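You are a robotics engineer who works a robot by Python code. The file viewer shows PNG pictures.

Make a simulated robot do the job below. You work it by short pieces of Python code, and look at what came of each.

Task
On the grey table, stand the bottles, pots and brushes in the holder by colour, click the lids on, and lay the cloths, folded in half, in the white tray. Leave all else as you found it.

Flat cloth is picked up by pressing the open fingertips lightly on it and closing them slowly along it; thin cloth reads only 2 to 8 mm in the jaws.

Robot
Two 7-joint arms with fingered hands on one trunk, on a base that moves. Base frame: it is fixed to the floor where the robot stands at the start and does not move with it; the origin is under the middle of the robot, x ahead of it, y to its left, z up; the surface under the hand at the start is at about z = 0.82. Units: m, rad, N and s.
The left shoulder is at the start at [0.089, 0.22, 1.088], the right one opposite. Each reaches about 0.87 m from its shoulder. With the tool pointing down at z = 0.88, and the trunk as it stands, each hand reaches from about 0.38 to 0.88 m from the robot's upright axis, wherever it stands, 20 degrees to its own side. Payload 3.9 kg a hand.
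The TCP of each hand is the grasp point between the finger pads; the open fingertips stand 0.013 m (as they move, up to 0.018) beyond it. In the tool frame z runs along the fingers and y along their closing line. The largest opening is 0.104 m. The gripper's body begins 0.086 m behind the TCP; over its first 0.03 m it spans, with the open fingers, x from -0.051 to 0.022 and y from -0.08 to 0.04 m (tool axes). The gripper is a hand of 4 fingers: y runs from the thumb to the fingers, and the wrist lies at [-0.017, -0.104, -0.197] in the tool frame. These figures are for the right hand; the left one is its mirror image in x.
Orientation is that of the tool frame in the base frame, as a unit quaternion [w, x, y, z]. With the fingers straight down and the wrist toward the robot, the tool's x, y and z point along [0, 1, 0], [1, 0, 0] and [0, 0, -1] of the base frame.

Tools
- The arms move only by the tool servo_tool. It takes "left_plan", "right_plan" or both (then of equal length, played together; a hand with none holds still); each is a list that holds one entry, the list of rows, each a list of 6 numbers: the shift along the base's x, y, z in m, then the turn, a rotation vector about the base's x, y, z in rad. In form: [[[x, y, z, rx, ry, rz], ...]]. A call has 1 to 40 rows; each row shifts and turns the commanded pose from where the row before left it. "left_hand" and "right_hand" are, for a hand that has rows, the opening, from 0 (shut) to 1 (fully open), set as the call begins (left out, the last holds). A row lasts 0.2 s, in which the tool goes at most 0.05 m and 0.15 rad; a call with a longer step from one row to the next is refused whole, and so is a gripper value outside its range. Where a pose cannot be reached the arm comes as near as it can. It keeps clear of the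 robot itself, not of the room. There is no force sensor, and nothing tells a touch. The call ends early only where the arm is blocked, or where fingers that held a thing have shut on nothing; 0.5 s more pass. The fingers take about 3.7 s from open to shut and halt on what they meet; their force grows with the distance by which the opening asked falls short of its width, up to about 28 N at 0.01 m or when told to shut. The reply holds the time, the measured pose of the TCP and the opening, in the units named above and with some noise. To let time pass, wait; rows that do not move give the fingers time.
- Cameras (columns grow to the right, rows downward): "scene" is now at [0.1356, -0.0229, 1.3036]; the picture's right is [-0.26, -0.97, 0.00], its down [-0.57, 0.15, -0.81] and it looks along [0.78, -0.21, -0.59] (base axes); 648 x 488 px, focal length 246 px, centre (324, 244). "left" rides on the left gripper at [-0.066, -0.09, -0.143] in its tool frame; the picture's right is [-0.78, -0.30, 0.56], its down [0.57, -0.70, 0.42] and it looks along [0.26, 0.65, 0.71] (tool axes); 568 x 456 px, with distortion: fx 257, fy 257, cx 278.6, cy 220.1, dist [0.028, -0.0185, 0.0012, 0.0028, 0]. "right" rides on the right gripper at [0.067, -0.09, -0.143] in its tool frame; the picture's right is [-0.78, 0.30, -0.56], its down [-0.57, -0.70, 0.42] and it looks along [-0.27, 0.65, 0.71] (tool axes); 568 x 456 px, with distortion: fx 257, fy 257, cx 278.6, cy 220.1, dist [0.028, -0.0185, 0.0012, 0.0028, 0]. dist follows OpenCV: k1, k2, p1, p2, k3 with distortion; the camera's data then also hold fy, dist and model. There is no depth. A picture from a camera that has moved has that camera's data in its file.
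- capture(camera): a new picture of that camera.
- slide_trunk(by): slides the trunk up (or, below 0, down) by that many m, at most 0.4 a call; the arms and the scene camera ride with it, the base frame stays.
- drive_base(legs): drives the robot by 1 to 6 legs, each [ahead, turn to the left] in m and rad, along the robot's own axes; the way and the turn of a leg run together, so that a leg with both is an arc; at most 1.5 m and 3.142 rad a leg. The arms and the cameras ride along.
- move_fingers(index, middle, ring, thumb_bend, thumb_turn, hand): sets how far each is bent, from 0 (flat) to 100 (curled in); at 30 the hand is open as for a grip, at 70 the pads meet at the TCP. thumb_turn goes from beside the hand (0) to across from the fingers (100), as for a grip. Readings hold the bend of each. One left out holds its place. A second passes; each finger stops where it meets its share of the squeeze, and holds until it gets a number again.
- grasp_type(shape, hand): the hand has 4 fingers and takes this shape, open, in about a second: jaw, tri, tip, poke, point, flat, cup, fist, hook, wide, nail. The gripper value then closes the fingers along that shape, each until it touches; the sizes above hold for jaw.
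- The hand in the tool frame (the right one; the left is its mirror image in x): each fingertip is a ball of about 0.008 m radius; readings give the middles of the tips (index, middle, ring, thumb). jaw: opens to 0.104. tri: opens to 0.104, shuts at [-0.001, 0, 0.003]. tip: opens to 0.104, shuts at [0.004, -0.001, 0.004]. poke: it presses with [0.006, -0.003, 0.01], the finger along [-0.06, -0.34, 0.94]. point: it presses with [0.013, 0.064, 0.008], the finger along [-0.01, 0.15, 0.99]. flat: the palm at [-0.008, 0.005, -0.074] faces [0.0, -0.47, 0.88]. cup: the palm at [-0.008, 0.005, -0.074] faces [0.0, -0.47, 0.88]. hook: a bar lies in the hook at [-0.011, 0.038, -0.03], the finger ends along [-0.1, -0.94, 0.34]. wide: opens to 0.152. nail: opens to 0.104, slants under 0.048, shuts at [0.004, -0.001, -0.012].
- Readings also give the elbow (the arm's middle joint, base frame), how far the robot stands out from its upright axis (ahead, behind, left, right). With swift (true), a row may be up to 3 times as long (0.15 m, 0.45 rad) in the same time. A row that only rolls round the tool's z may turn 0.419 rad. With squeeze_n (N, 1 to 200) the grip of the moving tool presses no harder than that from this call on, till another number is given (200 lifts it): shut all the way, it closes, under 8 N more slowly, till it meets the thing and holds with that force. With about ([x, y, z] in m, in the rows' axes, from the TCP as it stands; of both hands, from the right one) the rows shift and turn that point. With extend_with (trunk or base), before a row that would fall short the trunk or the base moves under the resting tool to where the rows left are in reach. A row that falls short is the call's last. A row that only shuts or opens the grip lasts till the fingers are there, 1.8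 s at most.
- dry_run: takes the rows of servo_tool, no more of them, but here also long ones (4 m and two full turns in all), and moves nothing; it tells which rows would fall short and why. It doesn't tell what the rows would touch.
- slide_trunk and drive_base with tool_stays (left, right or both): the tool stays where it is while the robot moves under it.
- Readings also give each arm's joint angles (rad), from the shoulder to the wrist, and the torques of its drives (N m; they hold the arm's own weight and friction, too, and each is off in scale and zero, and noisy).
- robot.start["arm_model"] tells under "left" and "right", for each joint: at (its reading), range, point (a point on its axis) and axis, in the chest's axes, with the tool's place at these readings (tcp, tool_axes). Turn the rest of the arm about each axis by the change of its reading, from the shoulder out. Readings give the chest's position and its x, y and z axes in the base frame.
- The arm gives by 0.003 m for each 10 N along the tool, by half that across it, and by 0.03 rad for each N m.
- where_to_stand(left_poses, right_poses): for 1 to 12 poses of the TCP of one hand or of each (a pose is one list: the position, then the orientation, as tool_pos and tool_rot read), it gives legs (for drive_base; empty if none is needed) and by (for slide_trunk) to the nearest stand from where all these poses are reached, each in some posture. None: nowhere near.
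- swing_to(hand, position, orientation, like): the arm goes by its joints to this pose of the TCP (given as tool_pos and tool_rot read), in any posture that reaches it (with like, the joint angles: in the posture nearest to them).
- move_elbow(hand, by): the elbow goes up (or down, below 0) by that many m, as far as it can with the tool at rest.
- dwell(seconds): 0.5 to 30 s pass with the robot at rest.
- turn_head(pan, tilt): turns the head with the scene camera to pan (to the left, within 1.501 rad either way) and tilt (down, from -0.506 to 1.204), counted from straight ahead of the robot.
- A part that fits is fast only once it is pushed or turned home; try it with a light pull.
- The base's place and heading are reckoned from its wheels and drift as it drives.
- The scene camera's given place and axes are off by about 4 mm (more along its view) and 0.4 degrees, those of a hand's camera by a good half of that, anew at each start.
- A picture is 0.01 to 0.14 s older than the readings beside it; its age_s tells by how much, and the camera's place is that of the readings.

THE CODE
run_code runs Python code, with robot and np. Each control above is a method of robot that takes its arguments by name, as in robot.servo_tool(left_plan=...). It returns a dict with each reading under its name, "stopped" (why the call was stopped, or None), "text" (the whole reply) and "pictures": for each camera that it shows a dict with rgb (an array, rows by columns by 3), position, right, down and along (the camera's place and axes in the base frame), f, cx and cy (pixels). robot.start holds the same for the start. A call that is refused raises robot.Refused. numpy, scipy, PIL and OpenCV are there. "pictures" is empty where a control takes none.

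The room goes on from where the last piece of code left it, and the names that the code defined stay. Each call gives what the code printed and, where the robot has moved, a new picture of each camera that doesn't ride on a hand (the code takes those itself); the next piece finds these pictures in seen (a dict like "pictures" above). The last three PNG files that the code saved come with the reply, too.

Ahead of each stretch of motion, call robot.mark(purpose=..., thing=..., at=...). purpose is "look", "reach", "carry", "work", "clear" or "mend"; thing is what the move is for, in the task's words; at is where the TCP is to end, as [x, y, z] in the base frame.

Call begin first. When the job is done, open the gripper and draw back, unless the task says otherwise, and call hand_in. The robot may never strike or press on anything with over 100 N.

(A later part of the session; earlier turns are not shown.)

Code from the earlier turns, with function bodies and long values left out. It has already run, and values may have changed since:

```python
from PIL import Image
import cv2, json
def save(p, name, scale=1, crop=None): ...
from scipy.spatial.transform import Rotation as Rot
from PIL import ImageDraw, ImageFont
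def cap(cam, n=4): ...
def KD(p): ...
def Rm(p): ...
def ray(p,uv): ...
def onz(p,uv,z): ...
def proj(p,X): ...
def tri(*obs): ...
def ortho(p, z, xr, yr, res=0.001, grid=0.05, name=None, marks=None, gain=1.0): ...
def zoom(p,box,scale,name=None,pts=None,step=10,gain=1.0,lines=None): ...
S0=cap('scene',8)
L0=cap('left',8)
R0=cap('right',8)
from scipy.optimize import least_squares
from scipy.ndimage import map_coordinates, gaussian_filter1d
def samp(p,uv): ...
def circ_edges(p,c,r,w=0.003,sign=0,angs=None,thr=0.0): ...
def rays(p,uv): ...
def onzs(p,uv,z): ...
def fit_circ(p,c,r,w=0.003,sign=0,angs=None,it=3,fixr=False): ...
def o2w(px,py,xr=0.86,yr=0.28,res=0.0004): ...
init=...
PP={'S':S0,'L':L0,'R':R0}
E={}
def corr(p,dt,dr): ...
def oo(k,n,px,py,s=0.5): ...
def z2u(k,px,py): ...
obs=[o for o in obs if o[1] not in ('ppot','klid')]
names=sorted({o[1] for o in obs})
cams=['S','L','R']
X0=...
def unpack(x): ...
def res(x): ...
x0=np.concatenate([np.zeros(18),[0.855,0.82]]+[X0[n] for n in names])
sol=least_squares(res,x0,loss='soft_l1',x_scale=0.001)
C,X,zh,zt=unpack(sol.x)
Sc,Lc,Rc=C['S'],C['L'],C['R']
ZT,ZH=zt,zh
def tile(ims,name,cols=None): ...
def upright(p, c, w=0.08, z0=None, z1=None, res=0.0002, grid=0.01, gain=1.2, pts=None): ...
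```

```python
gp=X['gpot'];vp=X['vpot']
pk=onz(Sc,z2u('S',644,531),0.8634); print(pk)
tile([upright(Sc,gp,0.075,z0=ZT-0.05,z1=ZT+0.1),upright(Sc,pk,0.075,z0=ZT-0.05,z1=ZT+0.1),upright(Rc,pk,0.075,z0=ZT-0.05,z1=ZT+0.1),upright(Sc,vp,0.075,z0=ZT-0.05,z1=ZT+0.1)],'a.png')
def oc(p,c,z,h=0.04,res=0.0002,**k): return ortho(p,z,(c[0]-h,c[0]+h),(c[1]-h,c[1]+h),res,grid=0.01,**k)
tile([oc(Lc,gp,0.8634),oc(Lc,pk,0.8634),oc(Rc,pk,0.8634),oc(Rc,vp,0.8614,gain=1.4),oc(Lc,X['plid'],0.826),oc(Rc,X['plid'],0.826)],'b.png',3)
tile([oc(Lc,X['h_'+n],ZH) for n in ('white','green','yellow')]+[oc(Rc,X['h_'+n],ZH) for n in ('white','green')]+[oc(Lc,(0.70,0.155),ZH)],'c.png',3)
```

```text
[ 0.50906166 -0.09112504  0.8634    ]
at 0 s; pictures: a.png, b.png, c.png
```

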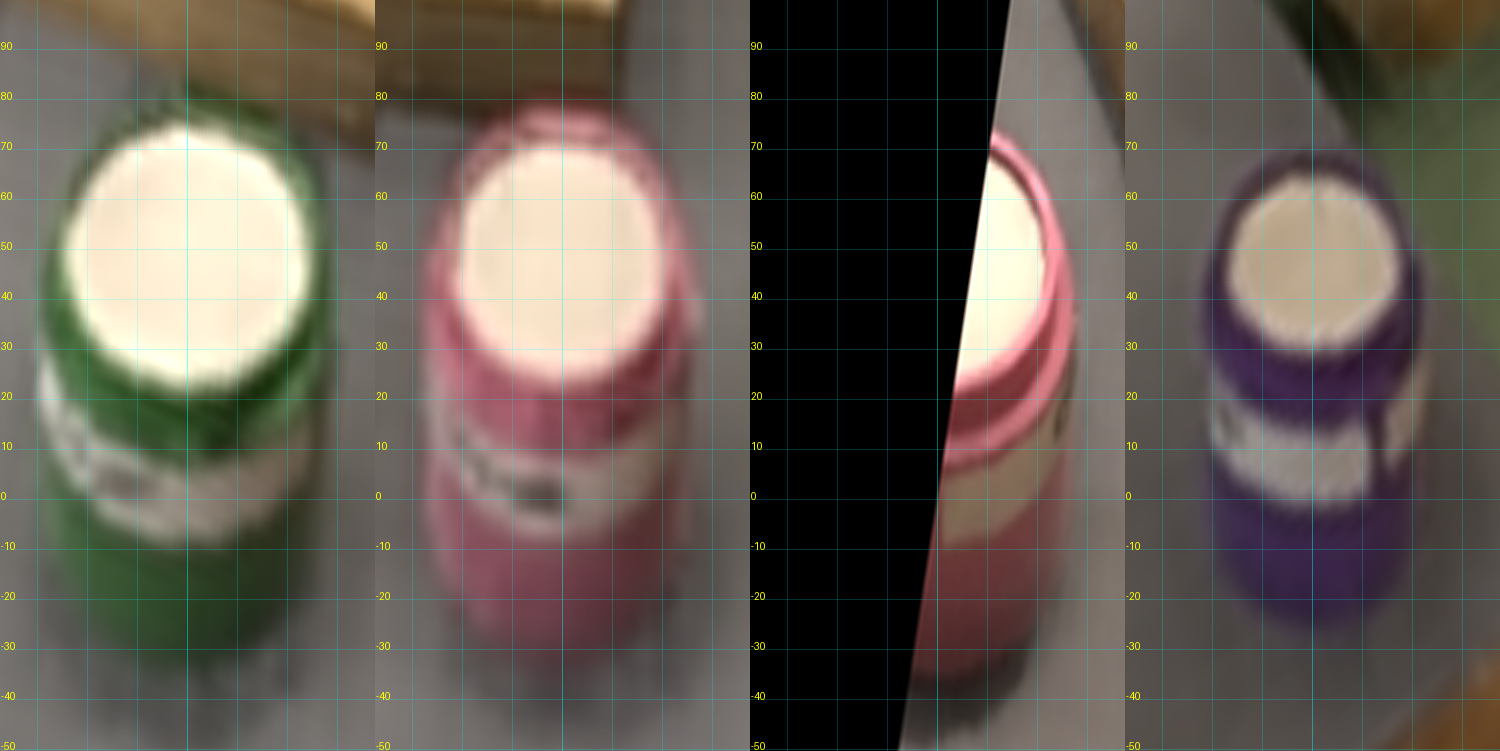

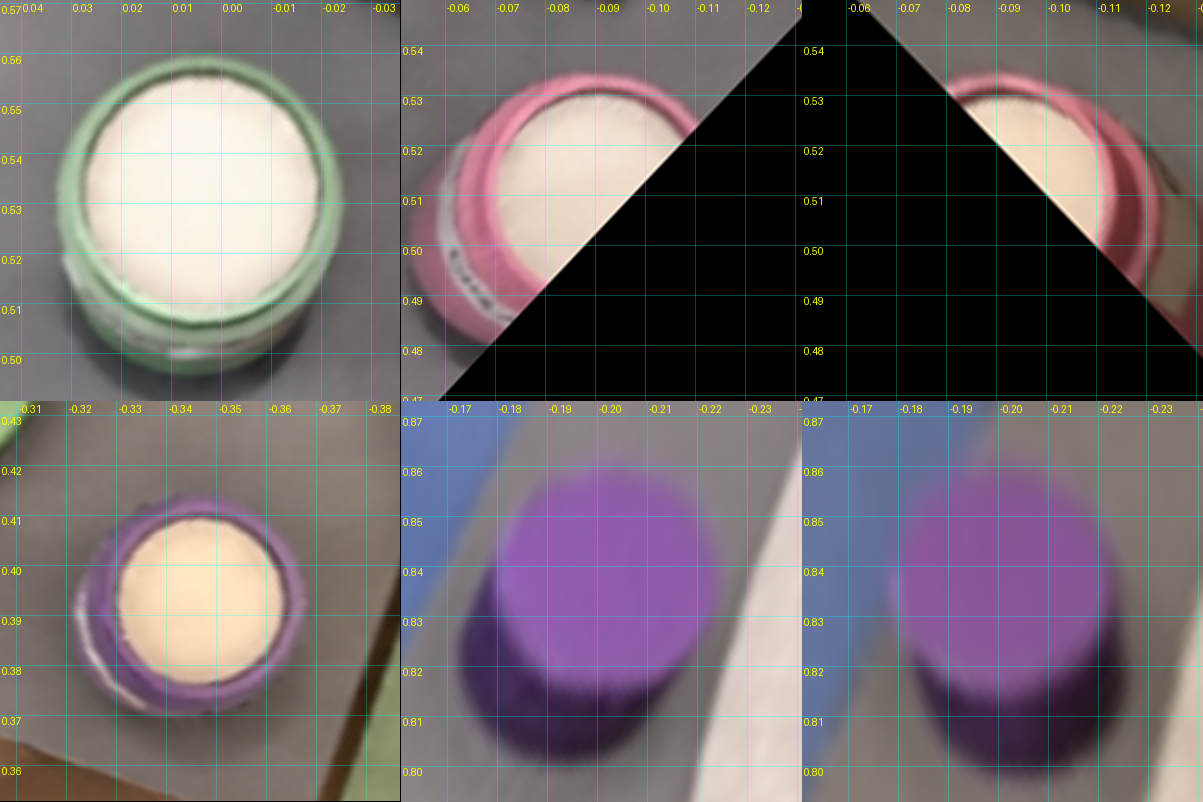

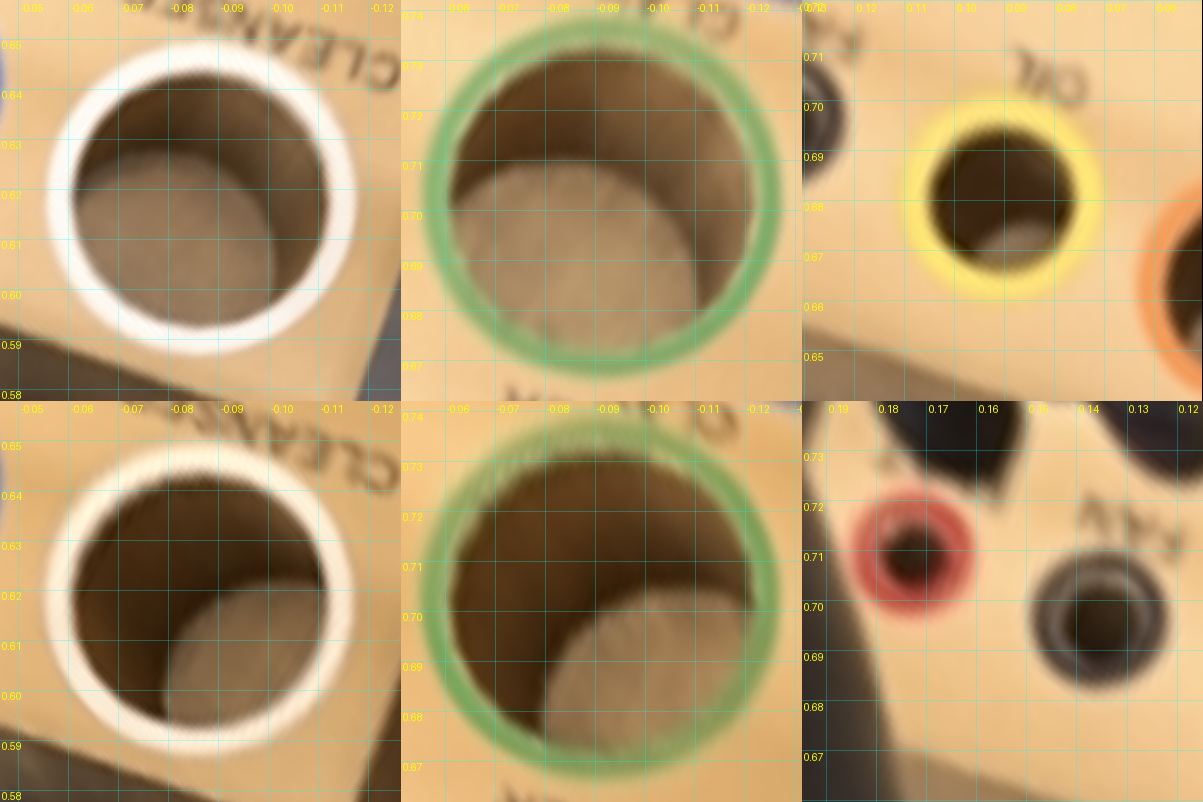

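```python
AM=robot.start['arm_model']
def fk(side,q):
    m=AM[side]; R=np.eye(3); t=np.zeros(3); pts=[]; axs=[]
    for i in range(7):
        a=np.array(m['axis'][i]); a/=np.linalg.norm(a); p=np.array(m['point'][i])
        pts.append(R@p+t); axs.append(R@a)
        Ri=Rot.from_rotvec(a*(q[i]-m['at'][i])).as_matrix()
        t=R@(p-Ri@p)+t; R=R@Ri
    return R@np.array(m['tcp'])+t, R@np.array(m['tool_axes']).T, np.array(pts), np.array(axs)
def Rz(d): return Rot.from_euler('z',d,degrees=True).as_matrix()
def Rax(a,d): a=np.array(a,float); return Rot.from_rotvec(a/np.linalg.norm(a)*np.radians(d)).as_matrix()
RD=np.array([[0,1,0],[1,0,0],[0,0,-1.]]).T
def ik(side,pos,R,stand,q0=None,n=150):
    # stand = x,y,heading(deg),chest z
    B=Rz(stand[2]); pc=B.T@(np.array(pos)-[stand[0],stand[1],stand[3]]); Rc_=B.T@R
    m=AM[side]; lo,hi=np.array(m['range']).T; q=np.array(m['at'] if q0 is None else q0,float)
    for k in range(n):
        p,Rr,pts,axs=fk(side,q)
        e=np.r_[pc-p,0.3*Rot.from_matrix(Rc_@Rr.T).as_rotvec()]
        J=np.r_[np.cross(axs,p-pts).T,0.3*axs.T]
        Ji=J.T@np.linalg.inv(J@J.T+1e-4*np.eye(6))
        z=-0.15*((q-(lo+hi)/2)/((hi-lo)/2))**5
        dq=Ji@e+(np.eye(7)-Ji@J)@z*(k<n-20)
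        q=np.clip(q+dq*min(1,0.25/np.abs(dq).max()),lo+0.02,hi-0.02)
    return q,np.linalg.norm(e),np.min(np.minimum(q-lo,hi-q)),B@pts[3]+[stand[0],stand[1],stand[3]]
TH=np.degrees(np.arctan2(*(X['h_red']-X['h_white'])[:2]))*-1; print('table heading',TH)
eF=Rz(TH)@[1,0,0]; eL=Rz(TH)@[0,1,0]
def FL(p): return np.array([p[0]*eF[0]+p[1]*eF[1],p[0]*eL[0]+p[1]*eL[1]])
def W(F,L,z=0): return F*eF+L*eL+np.array([0,0,z])
for n in names: print(n,FL(X[n]).round(4),end='; ')
print()
def shake(yaw): return Rz(TH+yaw)@Rax([1,0,0],-90)@RD
print(shake(0).round(2))
tasks=[('right','vpot',[.393,-.347,.856],Rz(TH)@RD),('right','vhole',[.761,.076,.865],Rz(TH+30)@RD),('right','ppot',[.51,-.091,.856],Rz(TH+30)@RD),('right','gpot',[.531,.004,.856],Rz(TH+30)@RD),
('left','gpot',[.531,.004,.856],Rz(TH-30)@RD),('right','clean',[.615,-.39,.9],Rz(TH)@RD),('right','yhole',[.68,.09,.88],Rz(TH+20)@RD),('left','toner',[.94,.095,.89],Rz(TH)@RD),('left','bhole',[.641,-.019,.9],Rz(TH)@RD),
('left','brushR',[.61,-.235,.84],Rz(-16)@RD),('left','brushB',[.57,-.222,.84],Rz(-16)@RD),('left','rhole40',[.709,.172,.9],shake(40)),('left','rhole60',[.709,.172,.9],shake(60)),
('right','plid',[.833,-.2,.83],Rz(TH+30)@RD),('right','vhole80',[.761,.076,.88],Rz(TH+80)@RD),('right','ghole80',[.702,-.091,.88],Rz(TH+80)@RD),('left','klid',[.58,.15,.83],Rz(TH)@RD),('right','klid',[.58,.15,.83],Rz(TH+60)@RD)]
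for st in [(0,0,0,1.076),(0.13,0,0,1.076),(0.137,-0.024,TH,1.076),(0.138,0.089,TH,1.076)]:
    print(st)
    for sd,n,p,R in tasks:
        q,e,mg,el=ik(sd,p,R,st); print('  ',sd,n,'err %.3f margin %.2f'%(e,mg),q.round(2),el.round(2))
```

```text
table heading -19.36002732953292
glid [ 0.5223 -0.121 ]; gpot [0.4993 0.1799]; h_black [0.6115 0.3584]; h_blue [0.6115 0.1944]; h_cBR [0.7421 0.0808]; h_cFL [0.5748 0.4246]; h_cFR [0.5755 0.0803]; h_green [0.6925 0.1467]; h_orange [0.6114 0.2571]; h_pink [0.6926 0.2379]; h_purple [0.6925 0.3241]; h_red [0.6115 0.3976]; h_screwBR [0.7308 0.0926]; h_screwFL [0.5862 0.4142]; h_white [0.6115 0.1234]; h_yellow [0.6117 0.3109]; plid [0.8526 0.0868]; t_blueFL [1.0377 0.3554]; t_blueFR [1.0212 0.1026]; t_cFR [0.576  0.0794]; t_whFL [1.0294 0.0489]; t_whNL [0.772  0.0479]; vpot [ 0.4856 -0.1968]; 
[[ 0.    0.94 -0.33]
 [ 0.   -0.33 -0.94]
 [-1.    0.   -0.  ]]
(0, 0, 0, 1.076)
   right vpot err 0.183 margin 0.02 [ 0.65  2.49 -1.2   2.49  0.63 -0.59  1.72] [ 0.   -0.43  1.27]
   right vhole err 0.000 margin 0.58 [ 1.47  0.18 -1.23  0.76  0.99 -1.03  0.81] [ 0.37 -0.16  1.06]
   right ppot err 0.000 margin 0.16 [ 0.93  1.15 -1.08  2.35  0.71 -1.32  1.27] [ 0.26 -0.45  1.03]
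   right gpot err 0.000 margin 0.36 [ 1.26  0.89 -1.34  2.15  0.75 -1.34  1.45] [ 0.34 -0.37  1.06]
   left gpot err 0.000 margin 0.40 [ 1.03  0.95 -1.06  2.11  1.04 -1.05  0.53] [0.31 0.4  1.02]
   right clean err 0.000 margin 0.59 [ 0.74  1.51 -0.77  1.93  1.02 -1.14  1.08] [ 0.18 -0.5   1.09]
   right yhole err 0.000 margin 0.74 [ 1.48  0.39 -1.35  1.32  0.91 -1.27  1.33] [ 0.38 -0.22  1.07]
   left toner err 0.139 margin 0.18 [ 1.5   0.2  -1.31  0.22  1.63 -0.85 -0.06] [0.38 0.21 1.07]
   left bhole err 0.000 margin 0.79 [ 1.36  0.75 -1.24  1.73  0.97 -1.17  1.02] [0.36 0.33 1.08]
   left brushR err 0.000 margin 0.47 [ 1.53  0.06 -1.43  1.14  0.91 -1.14  1.27] [0.36 0.13 1.06]
   left brushB err 0.000 margin 0.58 [ 1.51  0.17 -1.44  1.39  0.86 -1.22  1.4 ] [0.37 0.16 1.06]
   left rhole40 err 0.000 margin 0.85 [ 0.46  0.92 -0.62  1.66  1.23  0.04  1.35] [0.21 0.43 0.92]
   left rhole60 err 0.000 margin 0.56 [ 0.21  0.16 -0.13  1.71  0.17 -0.32  1.6 ] [0.16 0.26 0.8 ]
   right plid err 0.003 margin 0.29 [ 1.44  0.38 -1.34  0.33  1.58 -0.8   0.05] [ 0.38 -0.23  1.06]
   right vhole80 err 0.021 margin 0.35 [ 1.56  0.1  -0.97  0.39  1.59 -1.05 -0.58] [ 0.36 -0.1   1.1 ]
   right ghole80 err 0.000 margin 0.84 [ 1.17  0.72 -0.84  1.28  1.51 -1.17 -0.39] [ 0.35 -0.34  1.03]
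   left klid err 0.000 margin 0.41 [ 0.82  1.18 -0.96  2.11  0.85 -1.06  0.85] [0.25 0.46 1.02]
   right klid err 0.000 margin 0.83 [ 1.26  0.43 -1.26  1.61  0.87 -1.06  0.81] [ 0.37 -0.25  1.02]
(0.13, 0, 0, 1.076)
   right vpot err 0.106 margin 0.02 [ 0.43  2.55 -1.55  2.49 -0.67 -0.27  2.68] [ 0.14 -0.41  1.29]
   right vhole err 0.000 margin 0.76 [ 1.39  0.55 -1.33  1.62  0.85 -1.24  1.28] [ 0.5  -0.27  1.06]
   right ppot err 0.541 margin 0.02 [ 1.35  2.55 -1.66  2.49  0.77 -0.91  1.22] [ 0.07 -0.44  1.19]
   right gpot err 0.107 margin 0.02 [-1.13  2.55  1.17  2.49  0.85 -1.08  1.98] [ 0.37 -0.4   1.22]
   left gpot err 0.018 margin 0.02 [ 0.68  0.92 -0.91  2.49  0.77 -1.33  0.68] [0.38 0.42 0.95]
   right clean err 0.000 margin 0.11 [ 0.58  2.14 -0.84  2.41  1.08 -0.77  1.35] [ 0.2  -0.48  1.22]
   right yhole err 0.293 margin 0.02 [-1.13  2.55  1.29  2.03  1.11 -1.1   1.91] [ 0.37 -0.39  1.22]
   left toner err 0.000 margin 0.70 [ 1.39  0.43 -0.99  0.73  1.16 -1.01  0.23] [0.51 0.24 1.06]
   left bhole err 0.000 margin 0.29 [ 1.37  0.94 -1.32  2.23  0.89 -1.29  1.35] [0.47 0.37 1.09]
   left brushR err 0.000 margin 0.60 [ 1.6   0.2  -1.53  1.66  0.87 -1.32  1.67] [0.5  0.16 1.09]
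   left brushB err 0.000 margin 0.64 [ 1.63  0.24 -1.56  1.82  0.88 -1.36  1.79] [0.51 0.17 1.1 ]
   left rhole40 err 0.000 margin 0.40 [-0.07  0.82 -0.28  2.11  0.86 -0.12  1.46] [0.21 0.43 0.87]
   left rhole60 err 0.000 margin 0.37 [-0.2   0.2  -0.23  2.14  0.03 -0.34  1.7 ] [0.17 0.27 0.79]
   right plid err 0.000 margin 0.92 [ 0.97  0.96 -0.97  1.59  0.94 -1.03  0.69] [ 0.43 -0.41  1.01]
   right vhole80 err 0.000 margin 0.95 [ 1.27  0.57 -1.05  1.51  1.32 -1.05  0.07] [ 0.5  -0.29  1.04]
   right ghole80 err 0.000 margin 0.55 [ 0.97  1.08 -0.85  1.97  1.46 -1.06 -0.04] [ 0.41 -0.43  1.04]
   left klid err 0.021 margin 0.02 [ 0.26  1.15 -0.57  2.49  0.62 -1.3   0.86] [0.28 0.48 0.96]
   right klid err 0.000 margin 0.46 [ 1.25  0.54 -1.38  2.05  0.7  -1.22  1.17] [ 0.49 -0.28  1.02]
(0.137, -0.024, np.float64(-19.36002732953292), 1.076)
   right vpot err 0.341 margin 0.02 [ 0.84  2.55 -1.36  2.49  0.56 -0.51  1.5 ] [-0.03 -0.41  1.26]
   right vhole err 0.000 margin 0.38 [ 1.65 -0.02 -1.44  1.14  1.04 -1.06  1.14] [ 0.44 -0.23  1.09]
   right ppot err 0.146 margin 0.02 [-1.13  2.55  1.2   2.48  0.79 -0.93  1.8 ] [ 0.23 -0.48  1.22]
   right gpot err 0.285 margin 0.02 [-1.13  2.55  1.33  2.42  0.86 -1.06  1.94] [ 0.23 -0.47  1.23]
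   left gpot err 0.089 margin 0.02 [-0.08  2.55 -0.29  2.49 -0.35 -0.12  2.49] [0.37 0.31 1.31]
   right clean err 0.000 margin 0.30 [ 0.99  1.34 -1.    2.22  0.92 -1.25  1.2 ] [ 0.21 -0.55  1.08]
   right yhole err 0.479 margin 0.02 [-1.13  2.55  1.41  2.11  1.05 -1.14  2.01] [ 0.23 -0.47  1.23]
   left toner err 0.000 margin 0.97 [ 0.99  1.18 -0.86  1.41  1.17 -1.04  0.47] [0.54 0.31 1.06]
   left bhole err 0.028 margin 0.02 [ 0.6   1.33 -0.64  2.49  0.82 -1.46  1.27] [0.48 0.37 1.03]
   left brushR err 0.000 margin 0.43 [ 1.45  0.72 -1.53  2.08  0.8  -1.46  1.85] [0.59 0.15 1.09]
   left brushB err 0.000 margin 0.30 [ 1.49  0.73 -1.57  2.21  0.81 -1.51  1.96] [0.58 0.15 1.1 ]
   left rhole40 err 0.000 margin 0.29 [-0.73  0.92  0.18  2.22  0.73  0.16  1.72] [0.21 0.42 0.95]
   left rhole60 err 0.000 margin 0.19 [-0.59  0.25  0.13  2.33  0.09 -0.2   1.81] [0.16 0.27 0.83]
   right plid err 0.000 margin 0.78 [ 1.27  0.38 -1.14  1.16  0.97 -0.99  0.56] [ 0.41 -0.37  1.02]
   right vhole80 err 0.000 margin 0.36 [ 1.59 -0.04 -1.17  0.9   1.56 -0.97 -0.21] [ 0.44 -0.23  1.08]
   right ghole80 err 0.000 margin 0.89 [ 1.27  0.53 -1.05  1.62  1.45 -1.09 -0.14] [ 0.39 -0.41  1.03]
   left klid err 0.079 margin 0.02 [ 0.2   2.55 -0.99  2.49 -0.36 -0.24  2.45] [0.33 0.34 1.3 ]
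   right klid err 0.459 margin 0.02 [-1.13  2.55  1.33  2.25  0.73 -0.77  1.69] [ 0.23 -0.47  1.22]
(0.138, 0.089, np.float64(-19.36002732953292), 1.076)
   right vpot err 0.048 margin 0.02 [ 0.25  2.55 -0.95  2.49 -0.1  -0.15  2.24] [ 0.05 -0.31  1.3 ]
   right vhole err 0.000 margin 0.70 [ 1.45  0.3  -1.33  1.45  0.91 -1.12  1.05] [ 0.43 -0.22  1.06]
   right ppot err 0.041 margin 0.02 [ 0.47  0.84 -0.79  2.49  0.54 -1.56  0.84] [ 0.21 -0.37  0.91]
   right gpot err 0.135 margin 0.02 [-1.13  2.55  1.18  2.43  0.8  -0.87  1.73] [ 0.23 -0.36  1.22]
   left gpot err 0.052 margin 0.02 [ 0.35  0.71 -0.73  2.49  0.45 -1.65  0.73] [0.45 0.39 0.87]
   right clean err 0.000 margin 0.48 [ 0.79  1.43 -0.78  2.03  1.05 -1.11  0.89] [ 0.17 -0.44  1.08]
   right yhole err 0.355 margin 0.02 [-1.13  2.55  1.34  2.08  1.04 -0.99  1.79] [ 0.23 -0.36  1.23]
   left toner err 0.000 margin 0.93 [ 1.15  0.97 -1.    1.33  1.06 -1.08  0.65] [0.57 0.36 1.05]
   left bhole err 0.000 margin 0.16 [ 1.35  1.14 -1.34  2.35  0.88 -1.41  1.6 ] [0.56 0.38 1.11]
   left brushR err 0.000 margin 0.60 [ 1.57  0.35 -1.54  1.66  0.91 -1.41  1.81] [0.56 0.15 1.09]
   left brushB err 0.000 margin 0.57 [ 1.63  0.37 -1.59  1.8   0.94 -1.44  1.94] [0.56 0.16 1.11]
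   left rhole40 err 0.000 margin 0.22 [-0.48  0.54 -0.05  2.29  0.32 -0.16  1.74] [0.22 0.45 0.85]
   left rhole60 err 0.000 margin 0.23 [-0.49 -0.   -0.14  2.28 -0.42 -0.27  1.94] [0.17 0.3  0.81]
   right plid err 0.000 margin 0.92 [ 1.2   0.52 -1.01  1.13  1.07 -0.98  0.3 ] [ 0.39 -0.3   1.01]
   right vhole80 err 0.000 margin 0.65 [ 1.4   0.25 -1.06  1.21  1.48 -1.07 -0.25] [ 0.43 -0.22  1.05]
   right ghole80 err 0.000 margin 0.85 [ 1.17  0.73 -0.93  1.64  1.58 -1.16 -0.36] [ 0.35 -0.35  1.03]
   left klid err 0.177 margin 0.02 [-0.13  2.29 -0.28  2.49  0.49 -0.72  1.9 ] [0.39 0.48 1.25]
   right klid err 0.000 margin 0.50 [ 1.27  0.41 -1.38  2.02  0.78 -1.11  0.91] [ 0.4  -0.27  1.01]
at 0 s; pictures: none, as the robot has not moved
```

```python
from scipy.spatial.transform import Slerp
def q2R(q): return Rot.from_quat([q[1],q[2],q[3],q[0]]).as_matrix()
def R2q(R): x,y,z,w=Rot.from_matrix(R).as_quat(); return [w,x,y,z]
ST=robot.start
CMD={s:(np.array(ST[s+'_tool_pos']),q2R(ST[s+'_tool_rot'])) for s in ('left','right')}
def meas(s): return np.array(ST[s+'_tool_pos']),q2R(ST[s+'_tool_rot'])
def dense(start,wps,blend=0.04):
    P=[np.array(start[0],float)]; Rs=[start[1]]
    for w in wps:
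        P.append(np.array(w[0],float)); Rs.append(Rs[-1] if w[1] is None else w[1])
    sl=Slerp(np.arange(len(P)),Rot.from_matrix(np.array(Rs))); P=np.array(P)
    lin=lambda u: np.array([np.interp(u,np.arange(len(P)),P[:,k]) for k in range(3)]).T
    u=np.linspace(0,len(P)-1,200*(len(P)-1)+1); pos=lin(u); rot=sl(u)
    quats=rot.as_quat().copy()
    for i in range(1,len(P)-1):
        b=wps[i-1][2] if len(wps[i-1])>2 else blend
        if b<=0: continue
        f0=min(0.5,b/max(np.linalg.norm(P[i]-P[i-1]),1e-6)); f1=min(0.5,b/max(np.linalg.norm(P[i+1]-P[i]),1e-6))
        m=(u>=i-f0)&(u<=i+f1); t=((u[m]-(i-f0))/(f0+f1))[:,None]
        pos[m]=(1-t)**2*lin(i-f0)+2*t*(1-t)*P[i]+t**2*lin(i+f1)
        Ri=sl(i); a=(sl(i-f0)*Ri.inv()).as_rotvec(); c=(sl(i+f1)*Ri.inv()).as_rotvec()
        quats[m]=(Rot.from_rotvec((1-t)**2*a+t**2*c)*Ri).as_quat()
    return pos,Rot.from_quat(quats)
def cost(pos,rot,v,w):
    ds=np.maximum(np.linalg.norm(np.diff(pos,axis=0),axis=1)/v,(rot[1:]*rot[:-1].inv()).magnitude()/w)
    return np.r_[0,np.cumsum(ds+1e-9)]
def prof(n):
    k=np.arange(n); wt=np.minimum(1,np.minimum((k+0.8)/2.0,(n-k-0.3)/2.2)); return np.r_[0,np.cumsum(wt)]
def nrows(s):
    n=1
    while prof(n)[-1]<s: n+=1
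    return n
def mkrows(pos,rot,s,n):
    t=prof(n); t=t/t[-1]*s[-1]; u=np.interp(t,s,np.arange(len(s)))
    p=np.array([np.interp(u,np.arange(len(s)),pos[:,k]) for k in range(3)]).T; r=Slerp(np.arange(len(s)),rot)(np.clip(u,0,len(s)-1))
    return np.c_[np.diff(p,axis=0),(r[1:]*r[:-1].inv()).as_rotvec()]
def plan(wp,v=0.042,w=0.13,n=None,blend=0.04):
    D={s:dense(CMD[s],x,blend) for s,x in wp.items()}; Cs={s:cost(*D[s],v,w) for s in D}
    n=max(n or 1,max(nrows(c[-1]) for c in Cs.values()))
    return {s:mkrows(*D[s],Cs[s],n) for s in D}
def show(r=None,sides=('left','right')):
    r=r or ST
    for s in sides:
        p,R=np.array(r[s+'_tool_pos']),q2R(r[s+'_tool_rot'])
        print(s,p.round(4),'err mm',((p-CMD[s][0])*1000).round(1),'rot',Rot.from_matrix(R@CMD[s][1].T).as_rotvec().round(3),'gap',r[s+'_finger_gap'],'q',np.round(r[s+'_joint angles'],2),'elbow',np.round(r[s+'_elbow'],2))
    print('t',r['time_s'],'stopped',r['stopped'],'chest z',r['chest position'][2])
def run_rows(rows,quiet=False,**kw):
    global ST
    n=len(next(iter(rows.values())))
    for k0 in range(0,n,40):
        a={s+'_plan':[np.round(np.asarray(r)[k0:k0+40],6).tolist()] for s,r in rows.items()}
        ST=robot.servo_tool(**a,**kw)
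        for s,r in rows.items():
            p,R=CMD[s]
            for x in np.asarray(r)[k0:k0+40]: p=p+x[:3]; R=Rot.from_rotvec(x[3:]).as_matrix()@R
            CMD[s]=(p,R)
        if ST['stopped']:
            print('STOPPED',ST['stopped']); show()
            for s in rows: CMD[s]=meas(s)
            raise RuntimeError('stopped: '+str(ST['stopped']))
    if not quiet: show(sides=list(rows))
    return ST
def go(left=None,right=None,v=0.042,w=0.13,n=None,blend=0.04,hold=0,**kw):
    wp={s:x for s,x in (('left',left),('right',right)) if x is not None}
    rows=plan(wp,v,w,n,blend)
    if hold: rows={s:np.r_[r,np.zeros((hold,6))] for s,r in rows.items()}
    return run_rows(rows,**kw)
def dry(left=None,right=None,v=0.042,w=0.13,blend=0.04):
    wp={s:x for s,x in (('left',left),('right',right)) if x is not None}
    rows=plan(wp,v,w,None,blend); n=len(next(iter(rows.values())))
    if n>40: rows=plan(wp,v*n/36,w*n/36,None,blend)
    r=robot.dry_run(**{s+'_plan':[np.round(x,6).tolist()] for s,x in rows.items()}); print(n,'rows:',r['text'])
def grip(s,val,sq=None,n=1):
    kw={s+'_hand':val}
    if sq: kw['squeeze_n']=sq
    return run_rows({s:np.zeros((n,6))},**kw)
def D(yaw): return Rz(yaw)@RD
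dry(left=[([0.64,0.27,0.96],D(-50))],right=[([0.393,-0.347,0.90],D(25))])
dry(right=[([0.393,-0.347,0.90],D(25)),([0.393,-0.347,0.855],None,0),([0.40,-0.34,0.95],None),([0.55,-0.1,0.95],None),([0.6,-0.07,0.9],None)])
```

```text
9 rows: every row is in reach
left fingertips at the last pose, as now bent (base frame): [[0.668, 0.217, 0.957], [0.687, 0.231, 0.956], [0.705, 0.247, 0.96], [0.601, 0.316, 0.959]]
right fingertips at the last pose, as now bent (base frame): [[0.441, -0.311, 0.897], [0.452, -0.331, 0.896], [0.461, -0.354, 0.9], [0.338, -0.372, 0.899]]
17 rows: right hand would fall short: row 15, 16, 17 (row 15: joint 1, 2 at its end (1 is at the shoulder); short by 0.004 m and 0.0 rad; another posture of the arm reaches the last pose; with extend_with the robot looks for a place from which the rows are in reach)
right fingertips at the last pose, as now bent (base frame): [[0.648, -0.034, 0.897], [0.659, -0.054, 0.896], [0.668, -0.076, 0.9], [0.546, -0.095, 0.899]]
at 0 s; pictures: scene
```

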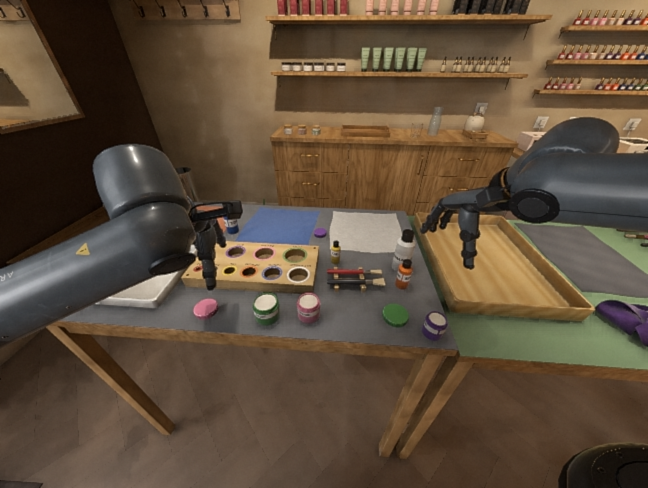

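```python
def stand():
    x,y,h=ST['robot x, y, heading']; c=ST['chest position']; ax=ST['chest axes'][0]
    return (c[0],c[1],np.degrees(np.arctan2(ax[1],ax[0])),c[2])
qn=np.array(ST['right_joint angles'])
for yaw in (25,35):
    q,e,mg,el=ik('right',[0.393,-0.347,0.93],D(yaw),stand(),q0=[0.6,1.4,-0.6,2.2,1.0,-1.2,0.8]); print(yaw,q.round(2),e,mg,el.round(2))
    for t in np.linspace(0,1,6):
        p,R,pts,_=fk('right',qn+(q-qn)*t); print('   ',(p+[0,0,1.076]).round(3),R[:,2].round(2))
```

```text
25 [ 1.28  2.45 -1.34  2.49  1.96 -0.66 -0.06] 0.05527242490693657 0.020000000000000018 [-0.04 -0.45  1.21]
    [ 0.456 -0.364  1.016] [ 0.01  0.   -1.  ]
    [ 0.445 -0.377  1.004] [ 0.   -0.01 -1.  ]
    [ 0.435 -0.386  0.991] [ 0.   -0.02 -1.  ]
    [ 0.425 -0.391  0.977] [ 0.01 -0.02 -1.  ]
    [ 0.416 -0.391  0.962] [ 0.02 -0.02 -1.  ]
    [ 0.409 -0.388  0.947] [ 0.04 -0.01 -1.  ]
35 [ 1.41  2.39 -1.44  2.49  2.08 -0.76 -0.32] 0.010768716956690797 0.020000000000000018 [-0.03 -0.46  1.19]
    [ 0.456 -0.364  1.016] [ 0.01  0.   -1.  ]
    [ 0.441 -0.374  1.001] [-0.01 -0.01 -1.  ]
    [ 0.428 -0.378  0.984] [-0.02 -0.02 -1.  ]
    [ 0.416 -0.376  0.967] [-0.02 -0.02 -1.  ]
    [ 0.405 -0.368  0.949] [-0.01 -0.02 -1.  ]
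    [ 0.396 -0.355  0.932] [ 0.01 -0.   -1.  ]
at 0 s; pictures: none, as the robot has not moved
```

```python
def ik2(side,pos,R,elz,q0=None,st=None):
    st=st or stand(); B=Rz(st[2]); pc=B.T@(np.array(pos)-[st[0],st[1],st[3]]); Rc_=B.T@R
    lo,hi=np.array(AM[side]['range']).T
    def f(q):
        p,Rr,pts,_=fk(side,q)
        return np.r_[pc-p,0.3*Rot.from_matrix(Rc_@Rr.T).as_rotvec(),0.02*(pts[3][2]+st[3]-elz)]
    s=least_squares(f,np.clip(q0 if q0 is not None else [0.8,1.2,-0.8,2.0,1.0,-1.2,0.8],lo+.02,hi-.02),bounds=(lo+.01,hi-.01))
    q=s.x; pts=fk(side,q)[2]
    return q,np.linalg.norm(s.fun[:6]),np.min(np.minimum(q-lo,hi-q)),B@pts[3]+[st[0],st[1],st[3]]
for yaw in (25,40,55):
  for z in (0.93,0.855):
    for elz in (0.95,1.05,1.15):
        q,e,mg,el=ik2('right',[0.393,-0.347,z],D(yaw),elz); print(yaw,z,q.round(2),round(e,4),round(mg,2),el.round(2))
dry(right=[([0.393,-0.347,0.92],D(45)),([0.393,-0.347,0.855],None,0),([0.393,-0.347,0.92],None),([0.55,-0.1,0.93],D(35)),([0.76,0.076,0.93],D(25))])
```

```text
25 0.93 [-0.71  1.27  0.87  2.5   1.56 -1.17  0.11] 0.0008 0.01 [-0.02 -0.5   1.04]
25 0.93 [-0.79  1.3   0.92  2.5   1.58 -1.12  0.11] 0.0 0.01 [-0.03 -0.5   1.05]
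25 0.93 [-1.14  1.42  1.18  2.49  1.67 -0.93  0.1 ] 0.0 0.01 [-0.04 -0.5   1.12]
25 0.855 [ 2.26  2.56 -2.46  2.18 -1.55  0.92  2.73] 0.0001 0.01 [-0.03 -0.48  1.06]
25 0.855 [ 2.26  2.56 -2.46  2.18 -1.55  0.92  2.73] 0.0 0.01 [-0.03 -0.48  1.06]
25 0.855 [ 1.71  2.34 -2.11  2.22 -1.27  0.62  2.66] 0.0 0.23 [-0.01 -0.48  1.15]
40 0.93 [-0.32  1.04  0.68  2.43  1.6  -1.51 -0.18] 0.0 0.08 [ 0.02 -0.48  0.95]
40 0.93 [-0.69  1.32  0.89  2.41  1.78 -1.18 -0.22] 0.0 0.11 [-0.01 -0.5   1.05]
40 0.93 [-1.14  1.48  1.21  2.38  1.93 -0.96 -0.29] 0.0 0.01 [-0.02 -0.5   1.13]
40 0.855 [ 2.29  2.56 -2.47  2.46  1.57 -1.   -0.36] 0.0001 0.01 [-0.03 -0.48  1.06]
40 0.855 [ 2.29  2.56 -2.47  2.46  1.57 -1.   -0.36] 0.0 0.01 [-0.03 -0.48  1.06]
40 0.855 [ 1.75  2.33 -2.02  2.48  1.81 -0.71 -0.4 ] 0.0 0.03 [-0.01 -0.48  1.15]
55 0.93 [ 2.56  2.56 -2.38  2.36  1.84 -1.35 -0.56] 0.0 0.01 [ 0.01 -0.48  1.04]
55 0.93 [ 2.51  2.52 -2.34  2.36  1.87 -1.31 -0.57] 0.0 0.04 [ 0.01 -0.49  1.05]
55 0.93 [ 1.85  2.31 -1.82  2.36  2.17 -1.03 -0.7 ] 0.0 0.15 [-0.   -0.49  1.15]
55 0.855 [ 2.47  2.56 -2.55  2.35  1.73 -1.17 -0.66] 0.0 0.01 [-0.   -0.48  1.04]
55 0.855 [ 2.43  2.52 -2.53  2.35  1.75 -1.13 -0.67] 0.0 0.04 [-0.   -0.48  1.05]
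55 0.855 [ 1.83  2.26 -2.05  2.37  2.06 -0.84 -0.77] 0.0 0.15 [ 0.01 -0.49  1.15]
24 rows: every row is in reach
right fingertips at the last pose, as now bent (base frame): [[0.808, 0.112, 0.927], [0.819, 0.091, 0.926], [0.828, 0.069, 0.93], [0.706, 0.051, 0.929]]
at 0 s; pictures: scene
```

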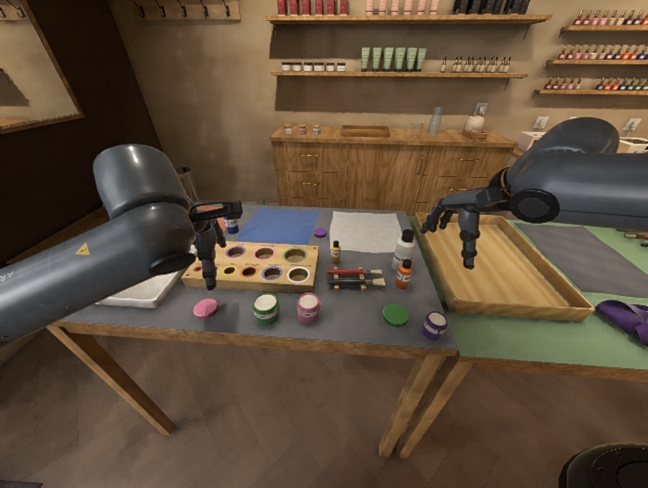

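```python
robot.mark(purpose='reach',thing='purple pot',at=[0.393,-0.347,0.855])
ST=robot.grasp_type(shape='tri',hand='right')
go(left=[([0.64,0.27,0.96],D(-50))],right=[([0.393,-0.347,0.895],D(45))],right_hand=0.65)
print(ST['right_fingertips'],ST['right_bend'])
def snap(cams=('scene','left','right'),n=4):
    out=[]
    for c in cams:
        p=cap(c,n); p['cam']=c
        if c!='scene': p['tool']=meas(c); p['tips']=np.array(ST[c+'_fingertips'])
        out.append(p)
    return out
S1,L1,R1=snap()
def sv(p,name,scale=2,gain=1.0,pts=None): return zoom(p,(0,0,p['rgb'].shape[1],p['rgb'].shape[0]),scale,name,step=50,gain=gain,pts=pts)
sv(L1,'a.png'); sv(R1,'b.png',gain=1.3,pts=R1['tool'][0]+R1['tips']@R1['tool'][1].T)
zoom(S1,(60,170,540,380),3,'c.png',step=20)
```

```text
left [0.6396 0.2701 0.9603] err mm [-0.4  0.1  0.3] rot [-0.004  0.001 -0.004] gap 0.1037 q [ 0.92  1.16 -0.52  1.61  1.64 -1.32 -0.33] elbow [0.26 0.45 1.05]
right [ 0.3922 -0.3462  0.896 ] err mm [-0.8  0.8  1. ] rot [-0.002 -0.004 -0.002] gap 0.0694 q [ 1.05  2.32 -1.21  2.43  2.34 -0.66 -0.69] elbow [ 0.01 -0.46  1.23]
t 3.2 stopped None chest z 1.0779
[[0.0106, 0.0405, 0.0037], [-0.0111, 0.0408, 0.0037], [-0.03, -0.0067, -0.0538], [0.0005, -0.0426, 0.0028]] [44.0, 44.0, 95.0, 43.0, 100.0]
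at 3 s; pictures: scene, a.png, b.png, c.png
```

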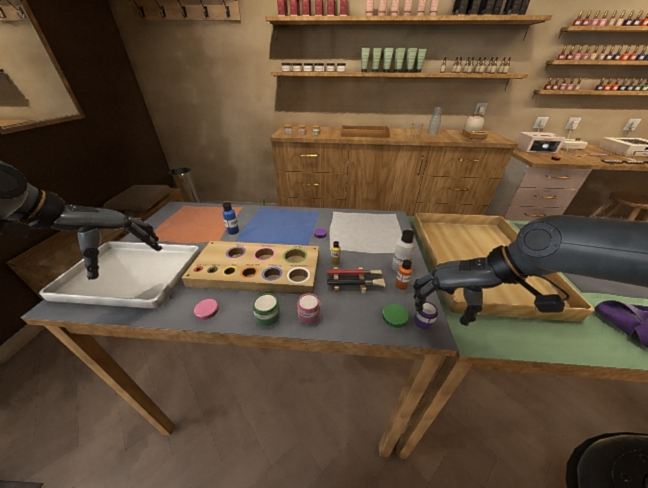

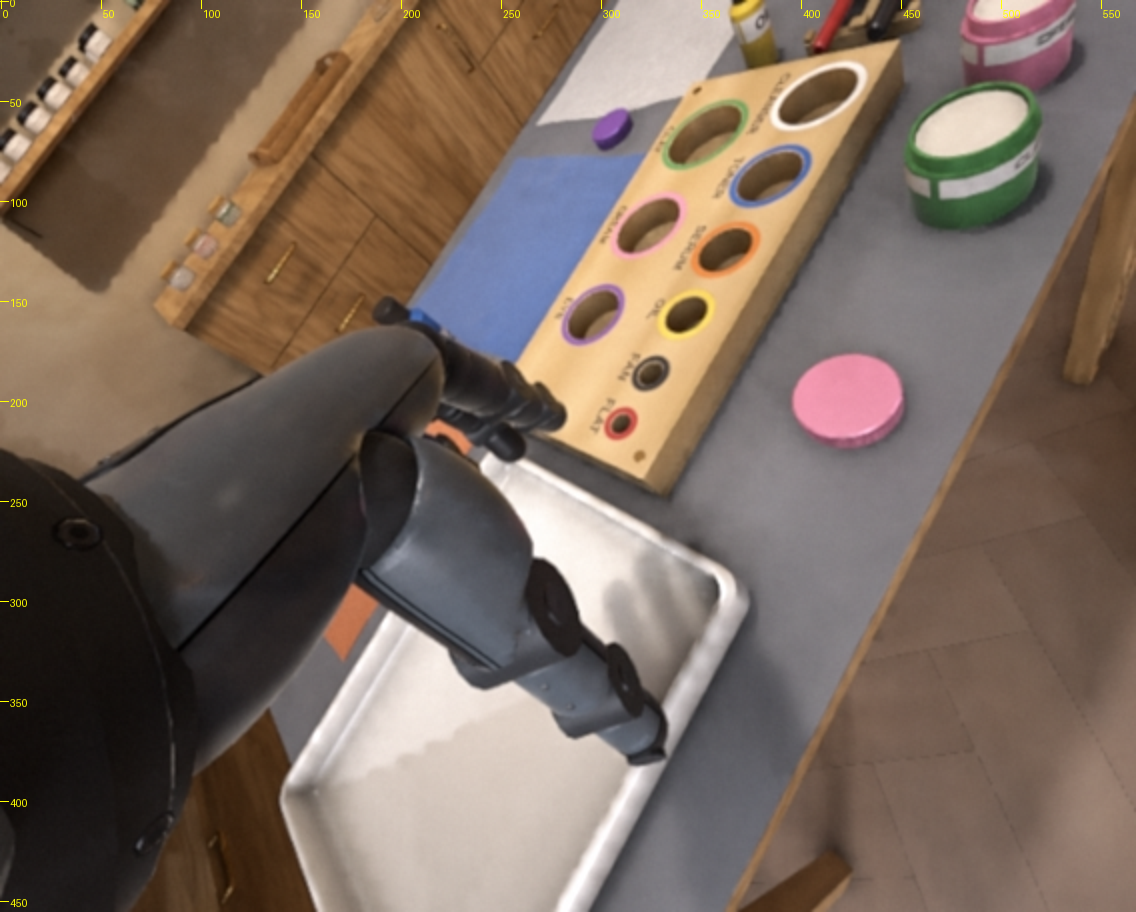

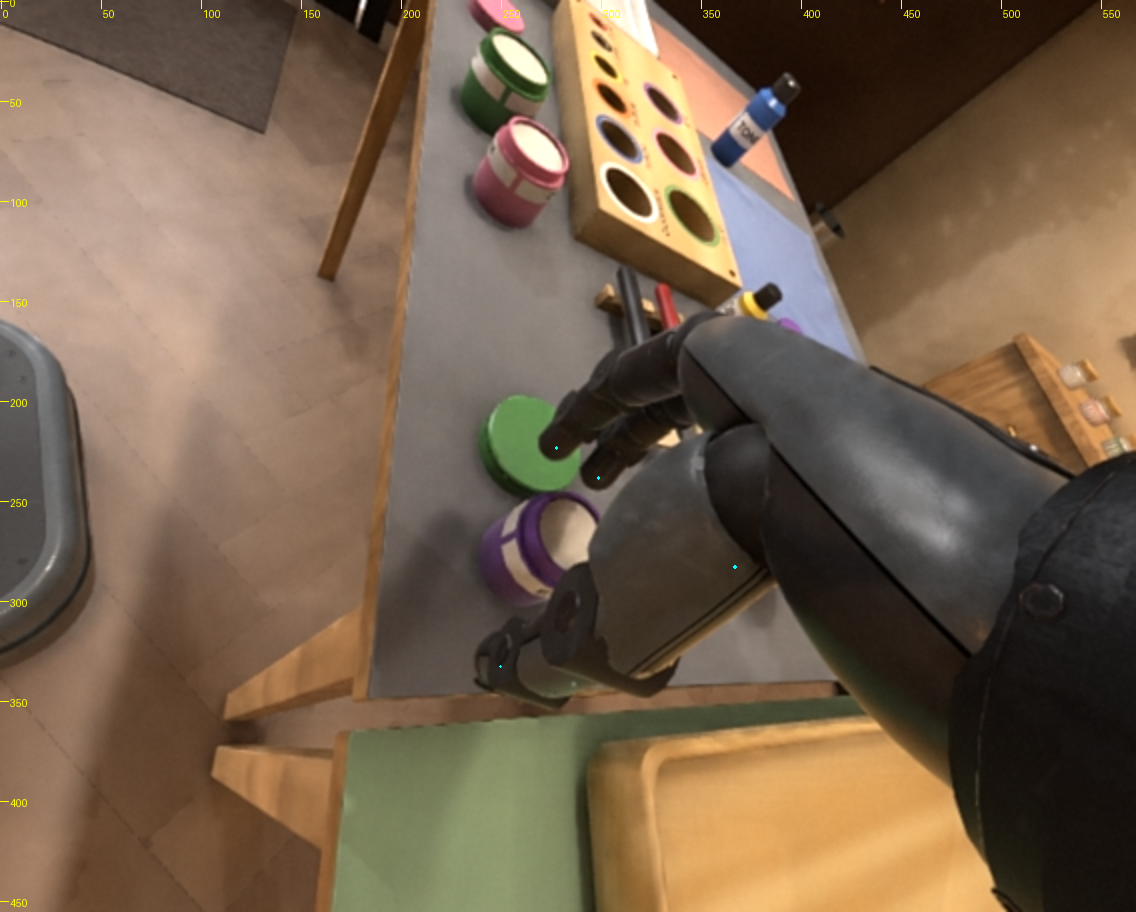

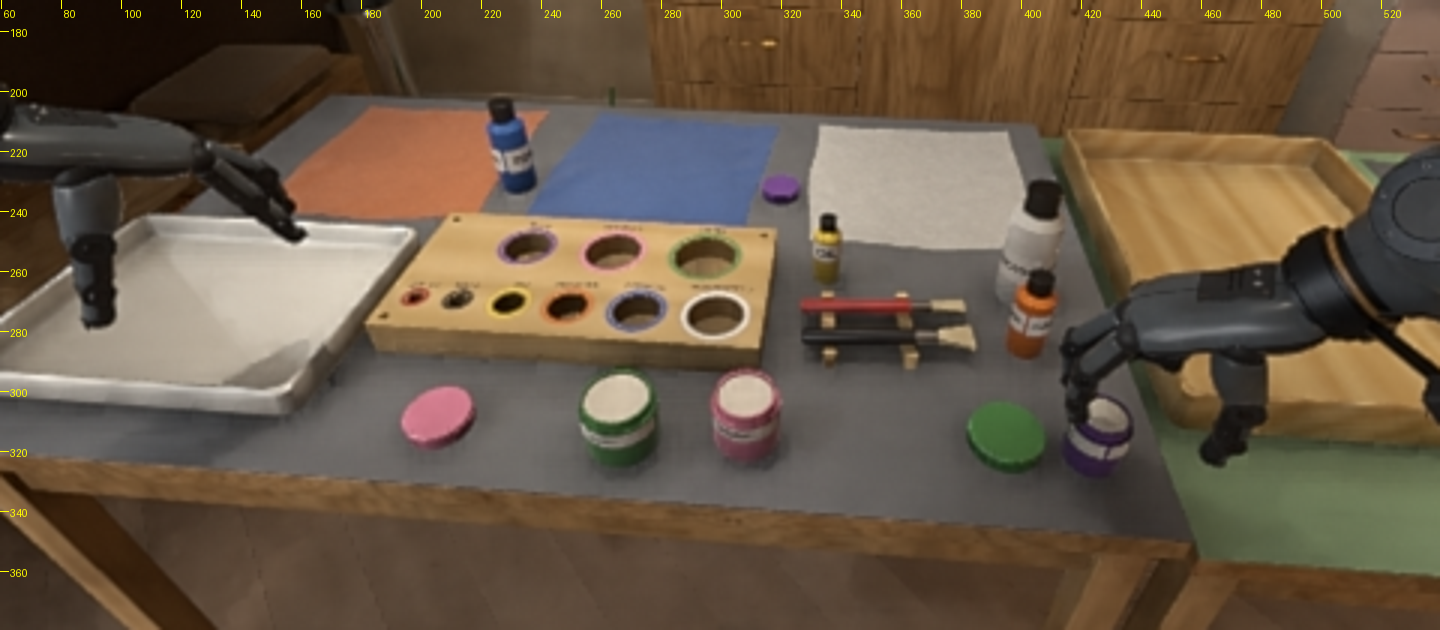

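```python
HOLE={'white':(0.6115,0.1234,0.0255),'blue':(0.6115,0.1944,0.0214),'orange':(0.6115,0.2571,0.0181),'yellow':(0.6115,0.3109,0.0144),'black':(0.6115,0.3584,0.0074),'red':(0.6115,0.3976,0.0061),
      'green':(0.6925,0.1467,0.0300),'pink':(0.6925,0.2379,0.0271),'purple':(0.6925,0.3241,0.0223)}
def hole(n,z=None): return W(HOLE[n][0],HOLE[n][1],ZH if z is None else z)
def ring_obs(p,use,w,thr=3.0):
    O=[]
    for n in use:
        e=circ_edges(p,hole(n),HOLE[n][2],min(w,HOLE[n][2]*0.8),sign=1,thr=thr,angs=np.arange(0,360,6 if HOLE[n][2]>0.01 else 15))
        if len(e)>=6: O.append((n,e))
    return O
def circ_res(p,e,c,r):
    # pixel distance of edge points from the projected circle
    Xe=onzs(p,e,c[2]); d=Xe-c; d[:,2]=0; dn=np.linalg.norm(d,axis=1); u=d/dn[:,None]
    Q=c+u*r; t=np.c_[-u[:,1],u[:,0],0*dn]
    a=proj(p,Q); b=proj(p,Q+t*1e-4); tt=b-a; tt/=np.linalg.norm(tt,axis=1)[:,None]+1e-12
    return (e-a)[:,0]*tt[:,1]-(e-a)[:,1]*tt[:,0]
def localize(p,use=None,x0=None,sp=0.004,sr=0.01,ws=(0.006,0.003,0.002,0.002),extra=(),verbose=True):
    use=use or list(HOLE); x=np.zeros(7) if x0 is None else np.r_[x0[:6],0]; xp=x.copy()
    for w in ws:
        q=corr(p,x[:3],x[3:6]); O=ring_obs(q,use,w)
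        def f(x):
            q=corr(p,x[:3],x[3:6])
            r=np.concatenate([circ_res(q,e,hole(n),HOLE[n][2])+x[6] for n,e in O]); r=r/0.3
            s=1.0 if w<0.004 else 3.0
            r=np.sign(r)*s*np.sqrt(np.log1p((r/s)**2))*0.5
            ex=[(proj(q,Xw)[0]-uv)/sg for Xw,uv,sg in extra]
            return np.concatenate([r,(x[:3]-xp[:3])/sp,(x[3:6]-xp[3:6])/sr,[x[6]/0.2]]+ex)
        x=least_squares(f,x,x_scale=[1e-3]*6+[0.1]).x
    q=corr(p,x[:3],x[3:6]); q['dx']=x
    if verbose: print(p.get('cam'),'corr mm',(x[:3]*1000).round(1),'mrad',(x[3:6]*1000).round(1),'bias',x[6].round(2),{n:(len(e),round(float(np.median(np.abs(circ_res(q,e,hole(n),HOLE[n][2])+x[6]))),2)) for n,e in O})
    return q
def circ(c,r,n=48): a=np.linspace(0,2*np.pi,n,endpoint=False); return np.array(c)+np.c_[r*np.cos(a),r*np.sin(a),0*a]
def rings(): return np.concatenate([circ(hole(n),HOLE[n][2],16) for n in HOLE])
DX={'scene':sol.x[0:6].copy(),'left':sol.x[6:12].copy(),'right':sol.x[12:18].copy()}
S1c=localize(S1,x0=DX['scene'],sp=0.001,sr=0.002,ws=(0.003,0.002)); L1c=localize(L1); R1c=localize(R1,ws=(0.008,0.006,0.004,0.003))
tipsW=lambda p: p['tool'][0]+p['tips']@p['tool'][1].T
c,rr,e,pts=fit_circ(S1c,onz(S1c,(426.5,307.5),0.861),0.0165,0.004,sign=-1,angs=np.r_[170:400:6]); print(c,rr,e)
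tile([zoom(S1c,(385,280,485,345),7,pts=np.r_[tipsW(R1),circ(vp,0.0165,24),circ(X['glid'],0.029,24)],gain=1.4),zoom(Sc,(385,280,485,345),7,pts=np.r_[circ(vp,0.0165,24),circ(X['glid'],0.029,24)],gain=1.4)],'a.png')
zoom(R1c,(210,0,400,360),4,'b.png',step=20,gain=1.4,pts=np.r_[rings(),circ(vp,0.0165,24),circ(X['glid'],0.029,24),circ(gp,0.0237,24),circ(pk,0.021,24)])
ortho(S1c,ZT,(0.35,1.25),(-0.5,0.75),0.001,name='c.png')
```

```text
scene corr mm [ 2.7 -1.5 -4.5] mrad [-7.7  2.8 -2.7] bias -0.14 {'white': (60, 0.04), 'blue': (43, 0.13), 'orange': (51, 0.13), 'yellow': (60, 0.1), 'black': (20, 0.26), 'red': (24, 0.16), 'green': (39, 0.11), 'pink': (57, 0.1), 'purple': (47, 0.14)}
left corr mm [-1.3 10.1  2.8] mrad [-0.  -4.9 -1. ] bias 0.0 {'white': (60, 0.1), 'blue': (49, 0.12), 'orange': (60, 0.06), 'yellow': (60, 0.09), 'black': (20, 0.3), 'red': (24, 0.43), 'green': (39, 0.11), 'pink': (60, 0.07), 'purple': (45, 0.18)}
right corr mm [ 2.  -1.2  1.1] mrad [ 0.1 -1.3 -7.6] bias 0.11 {'white': (7, 0.96), 'blue': (10, 0.2), 'green': (17, 0.2)}
[ 0.42326209 -0.34729541  0.861     ] 0.01505589642563107 0.00029319372770573657
at 3 s; pictures: a.png, b.png, c.png
```

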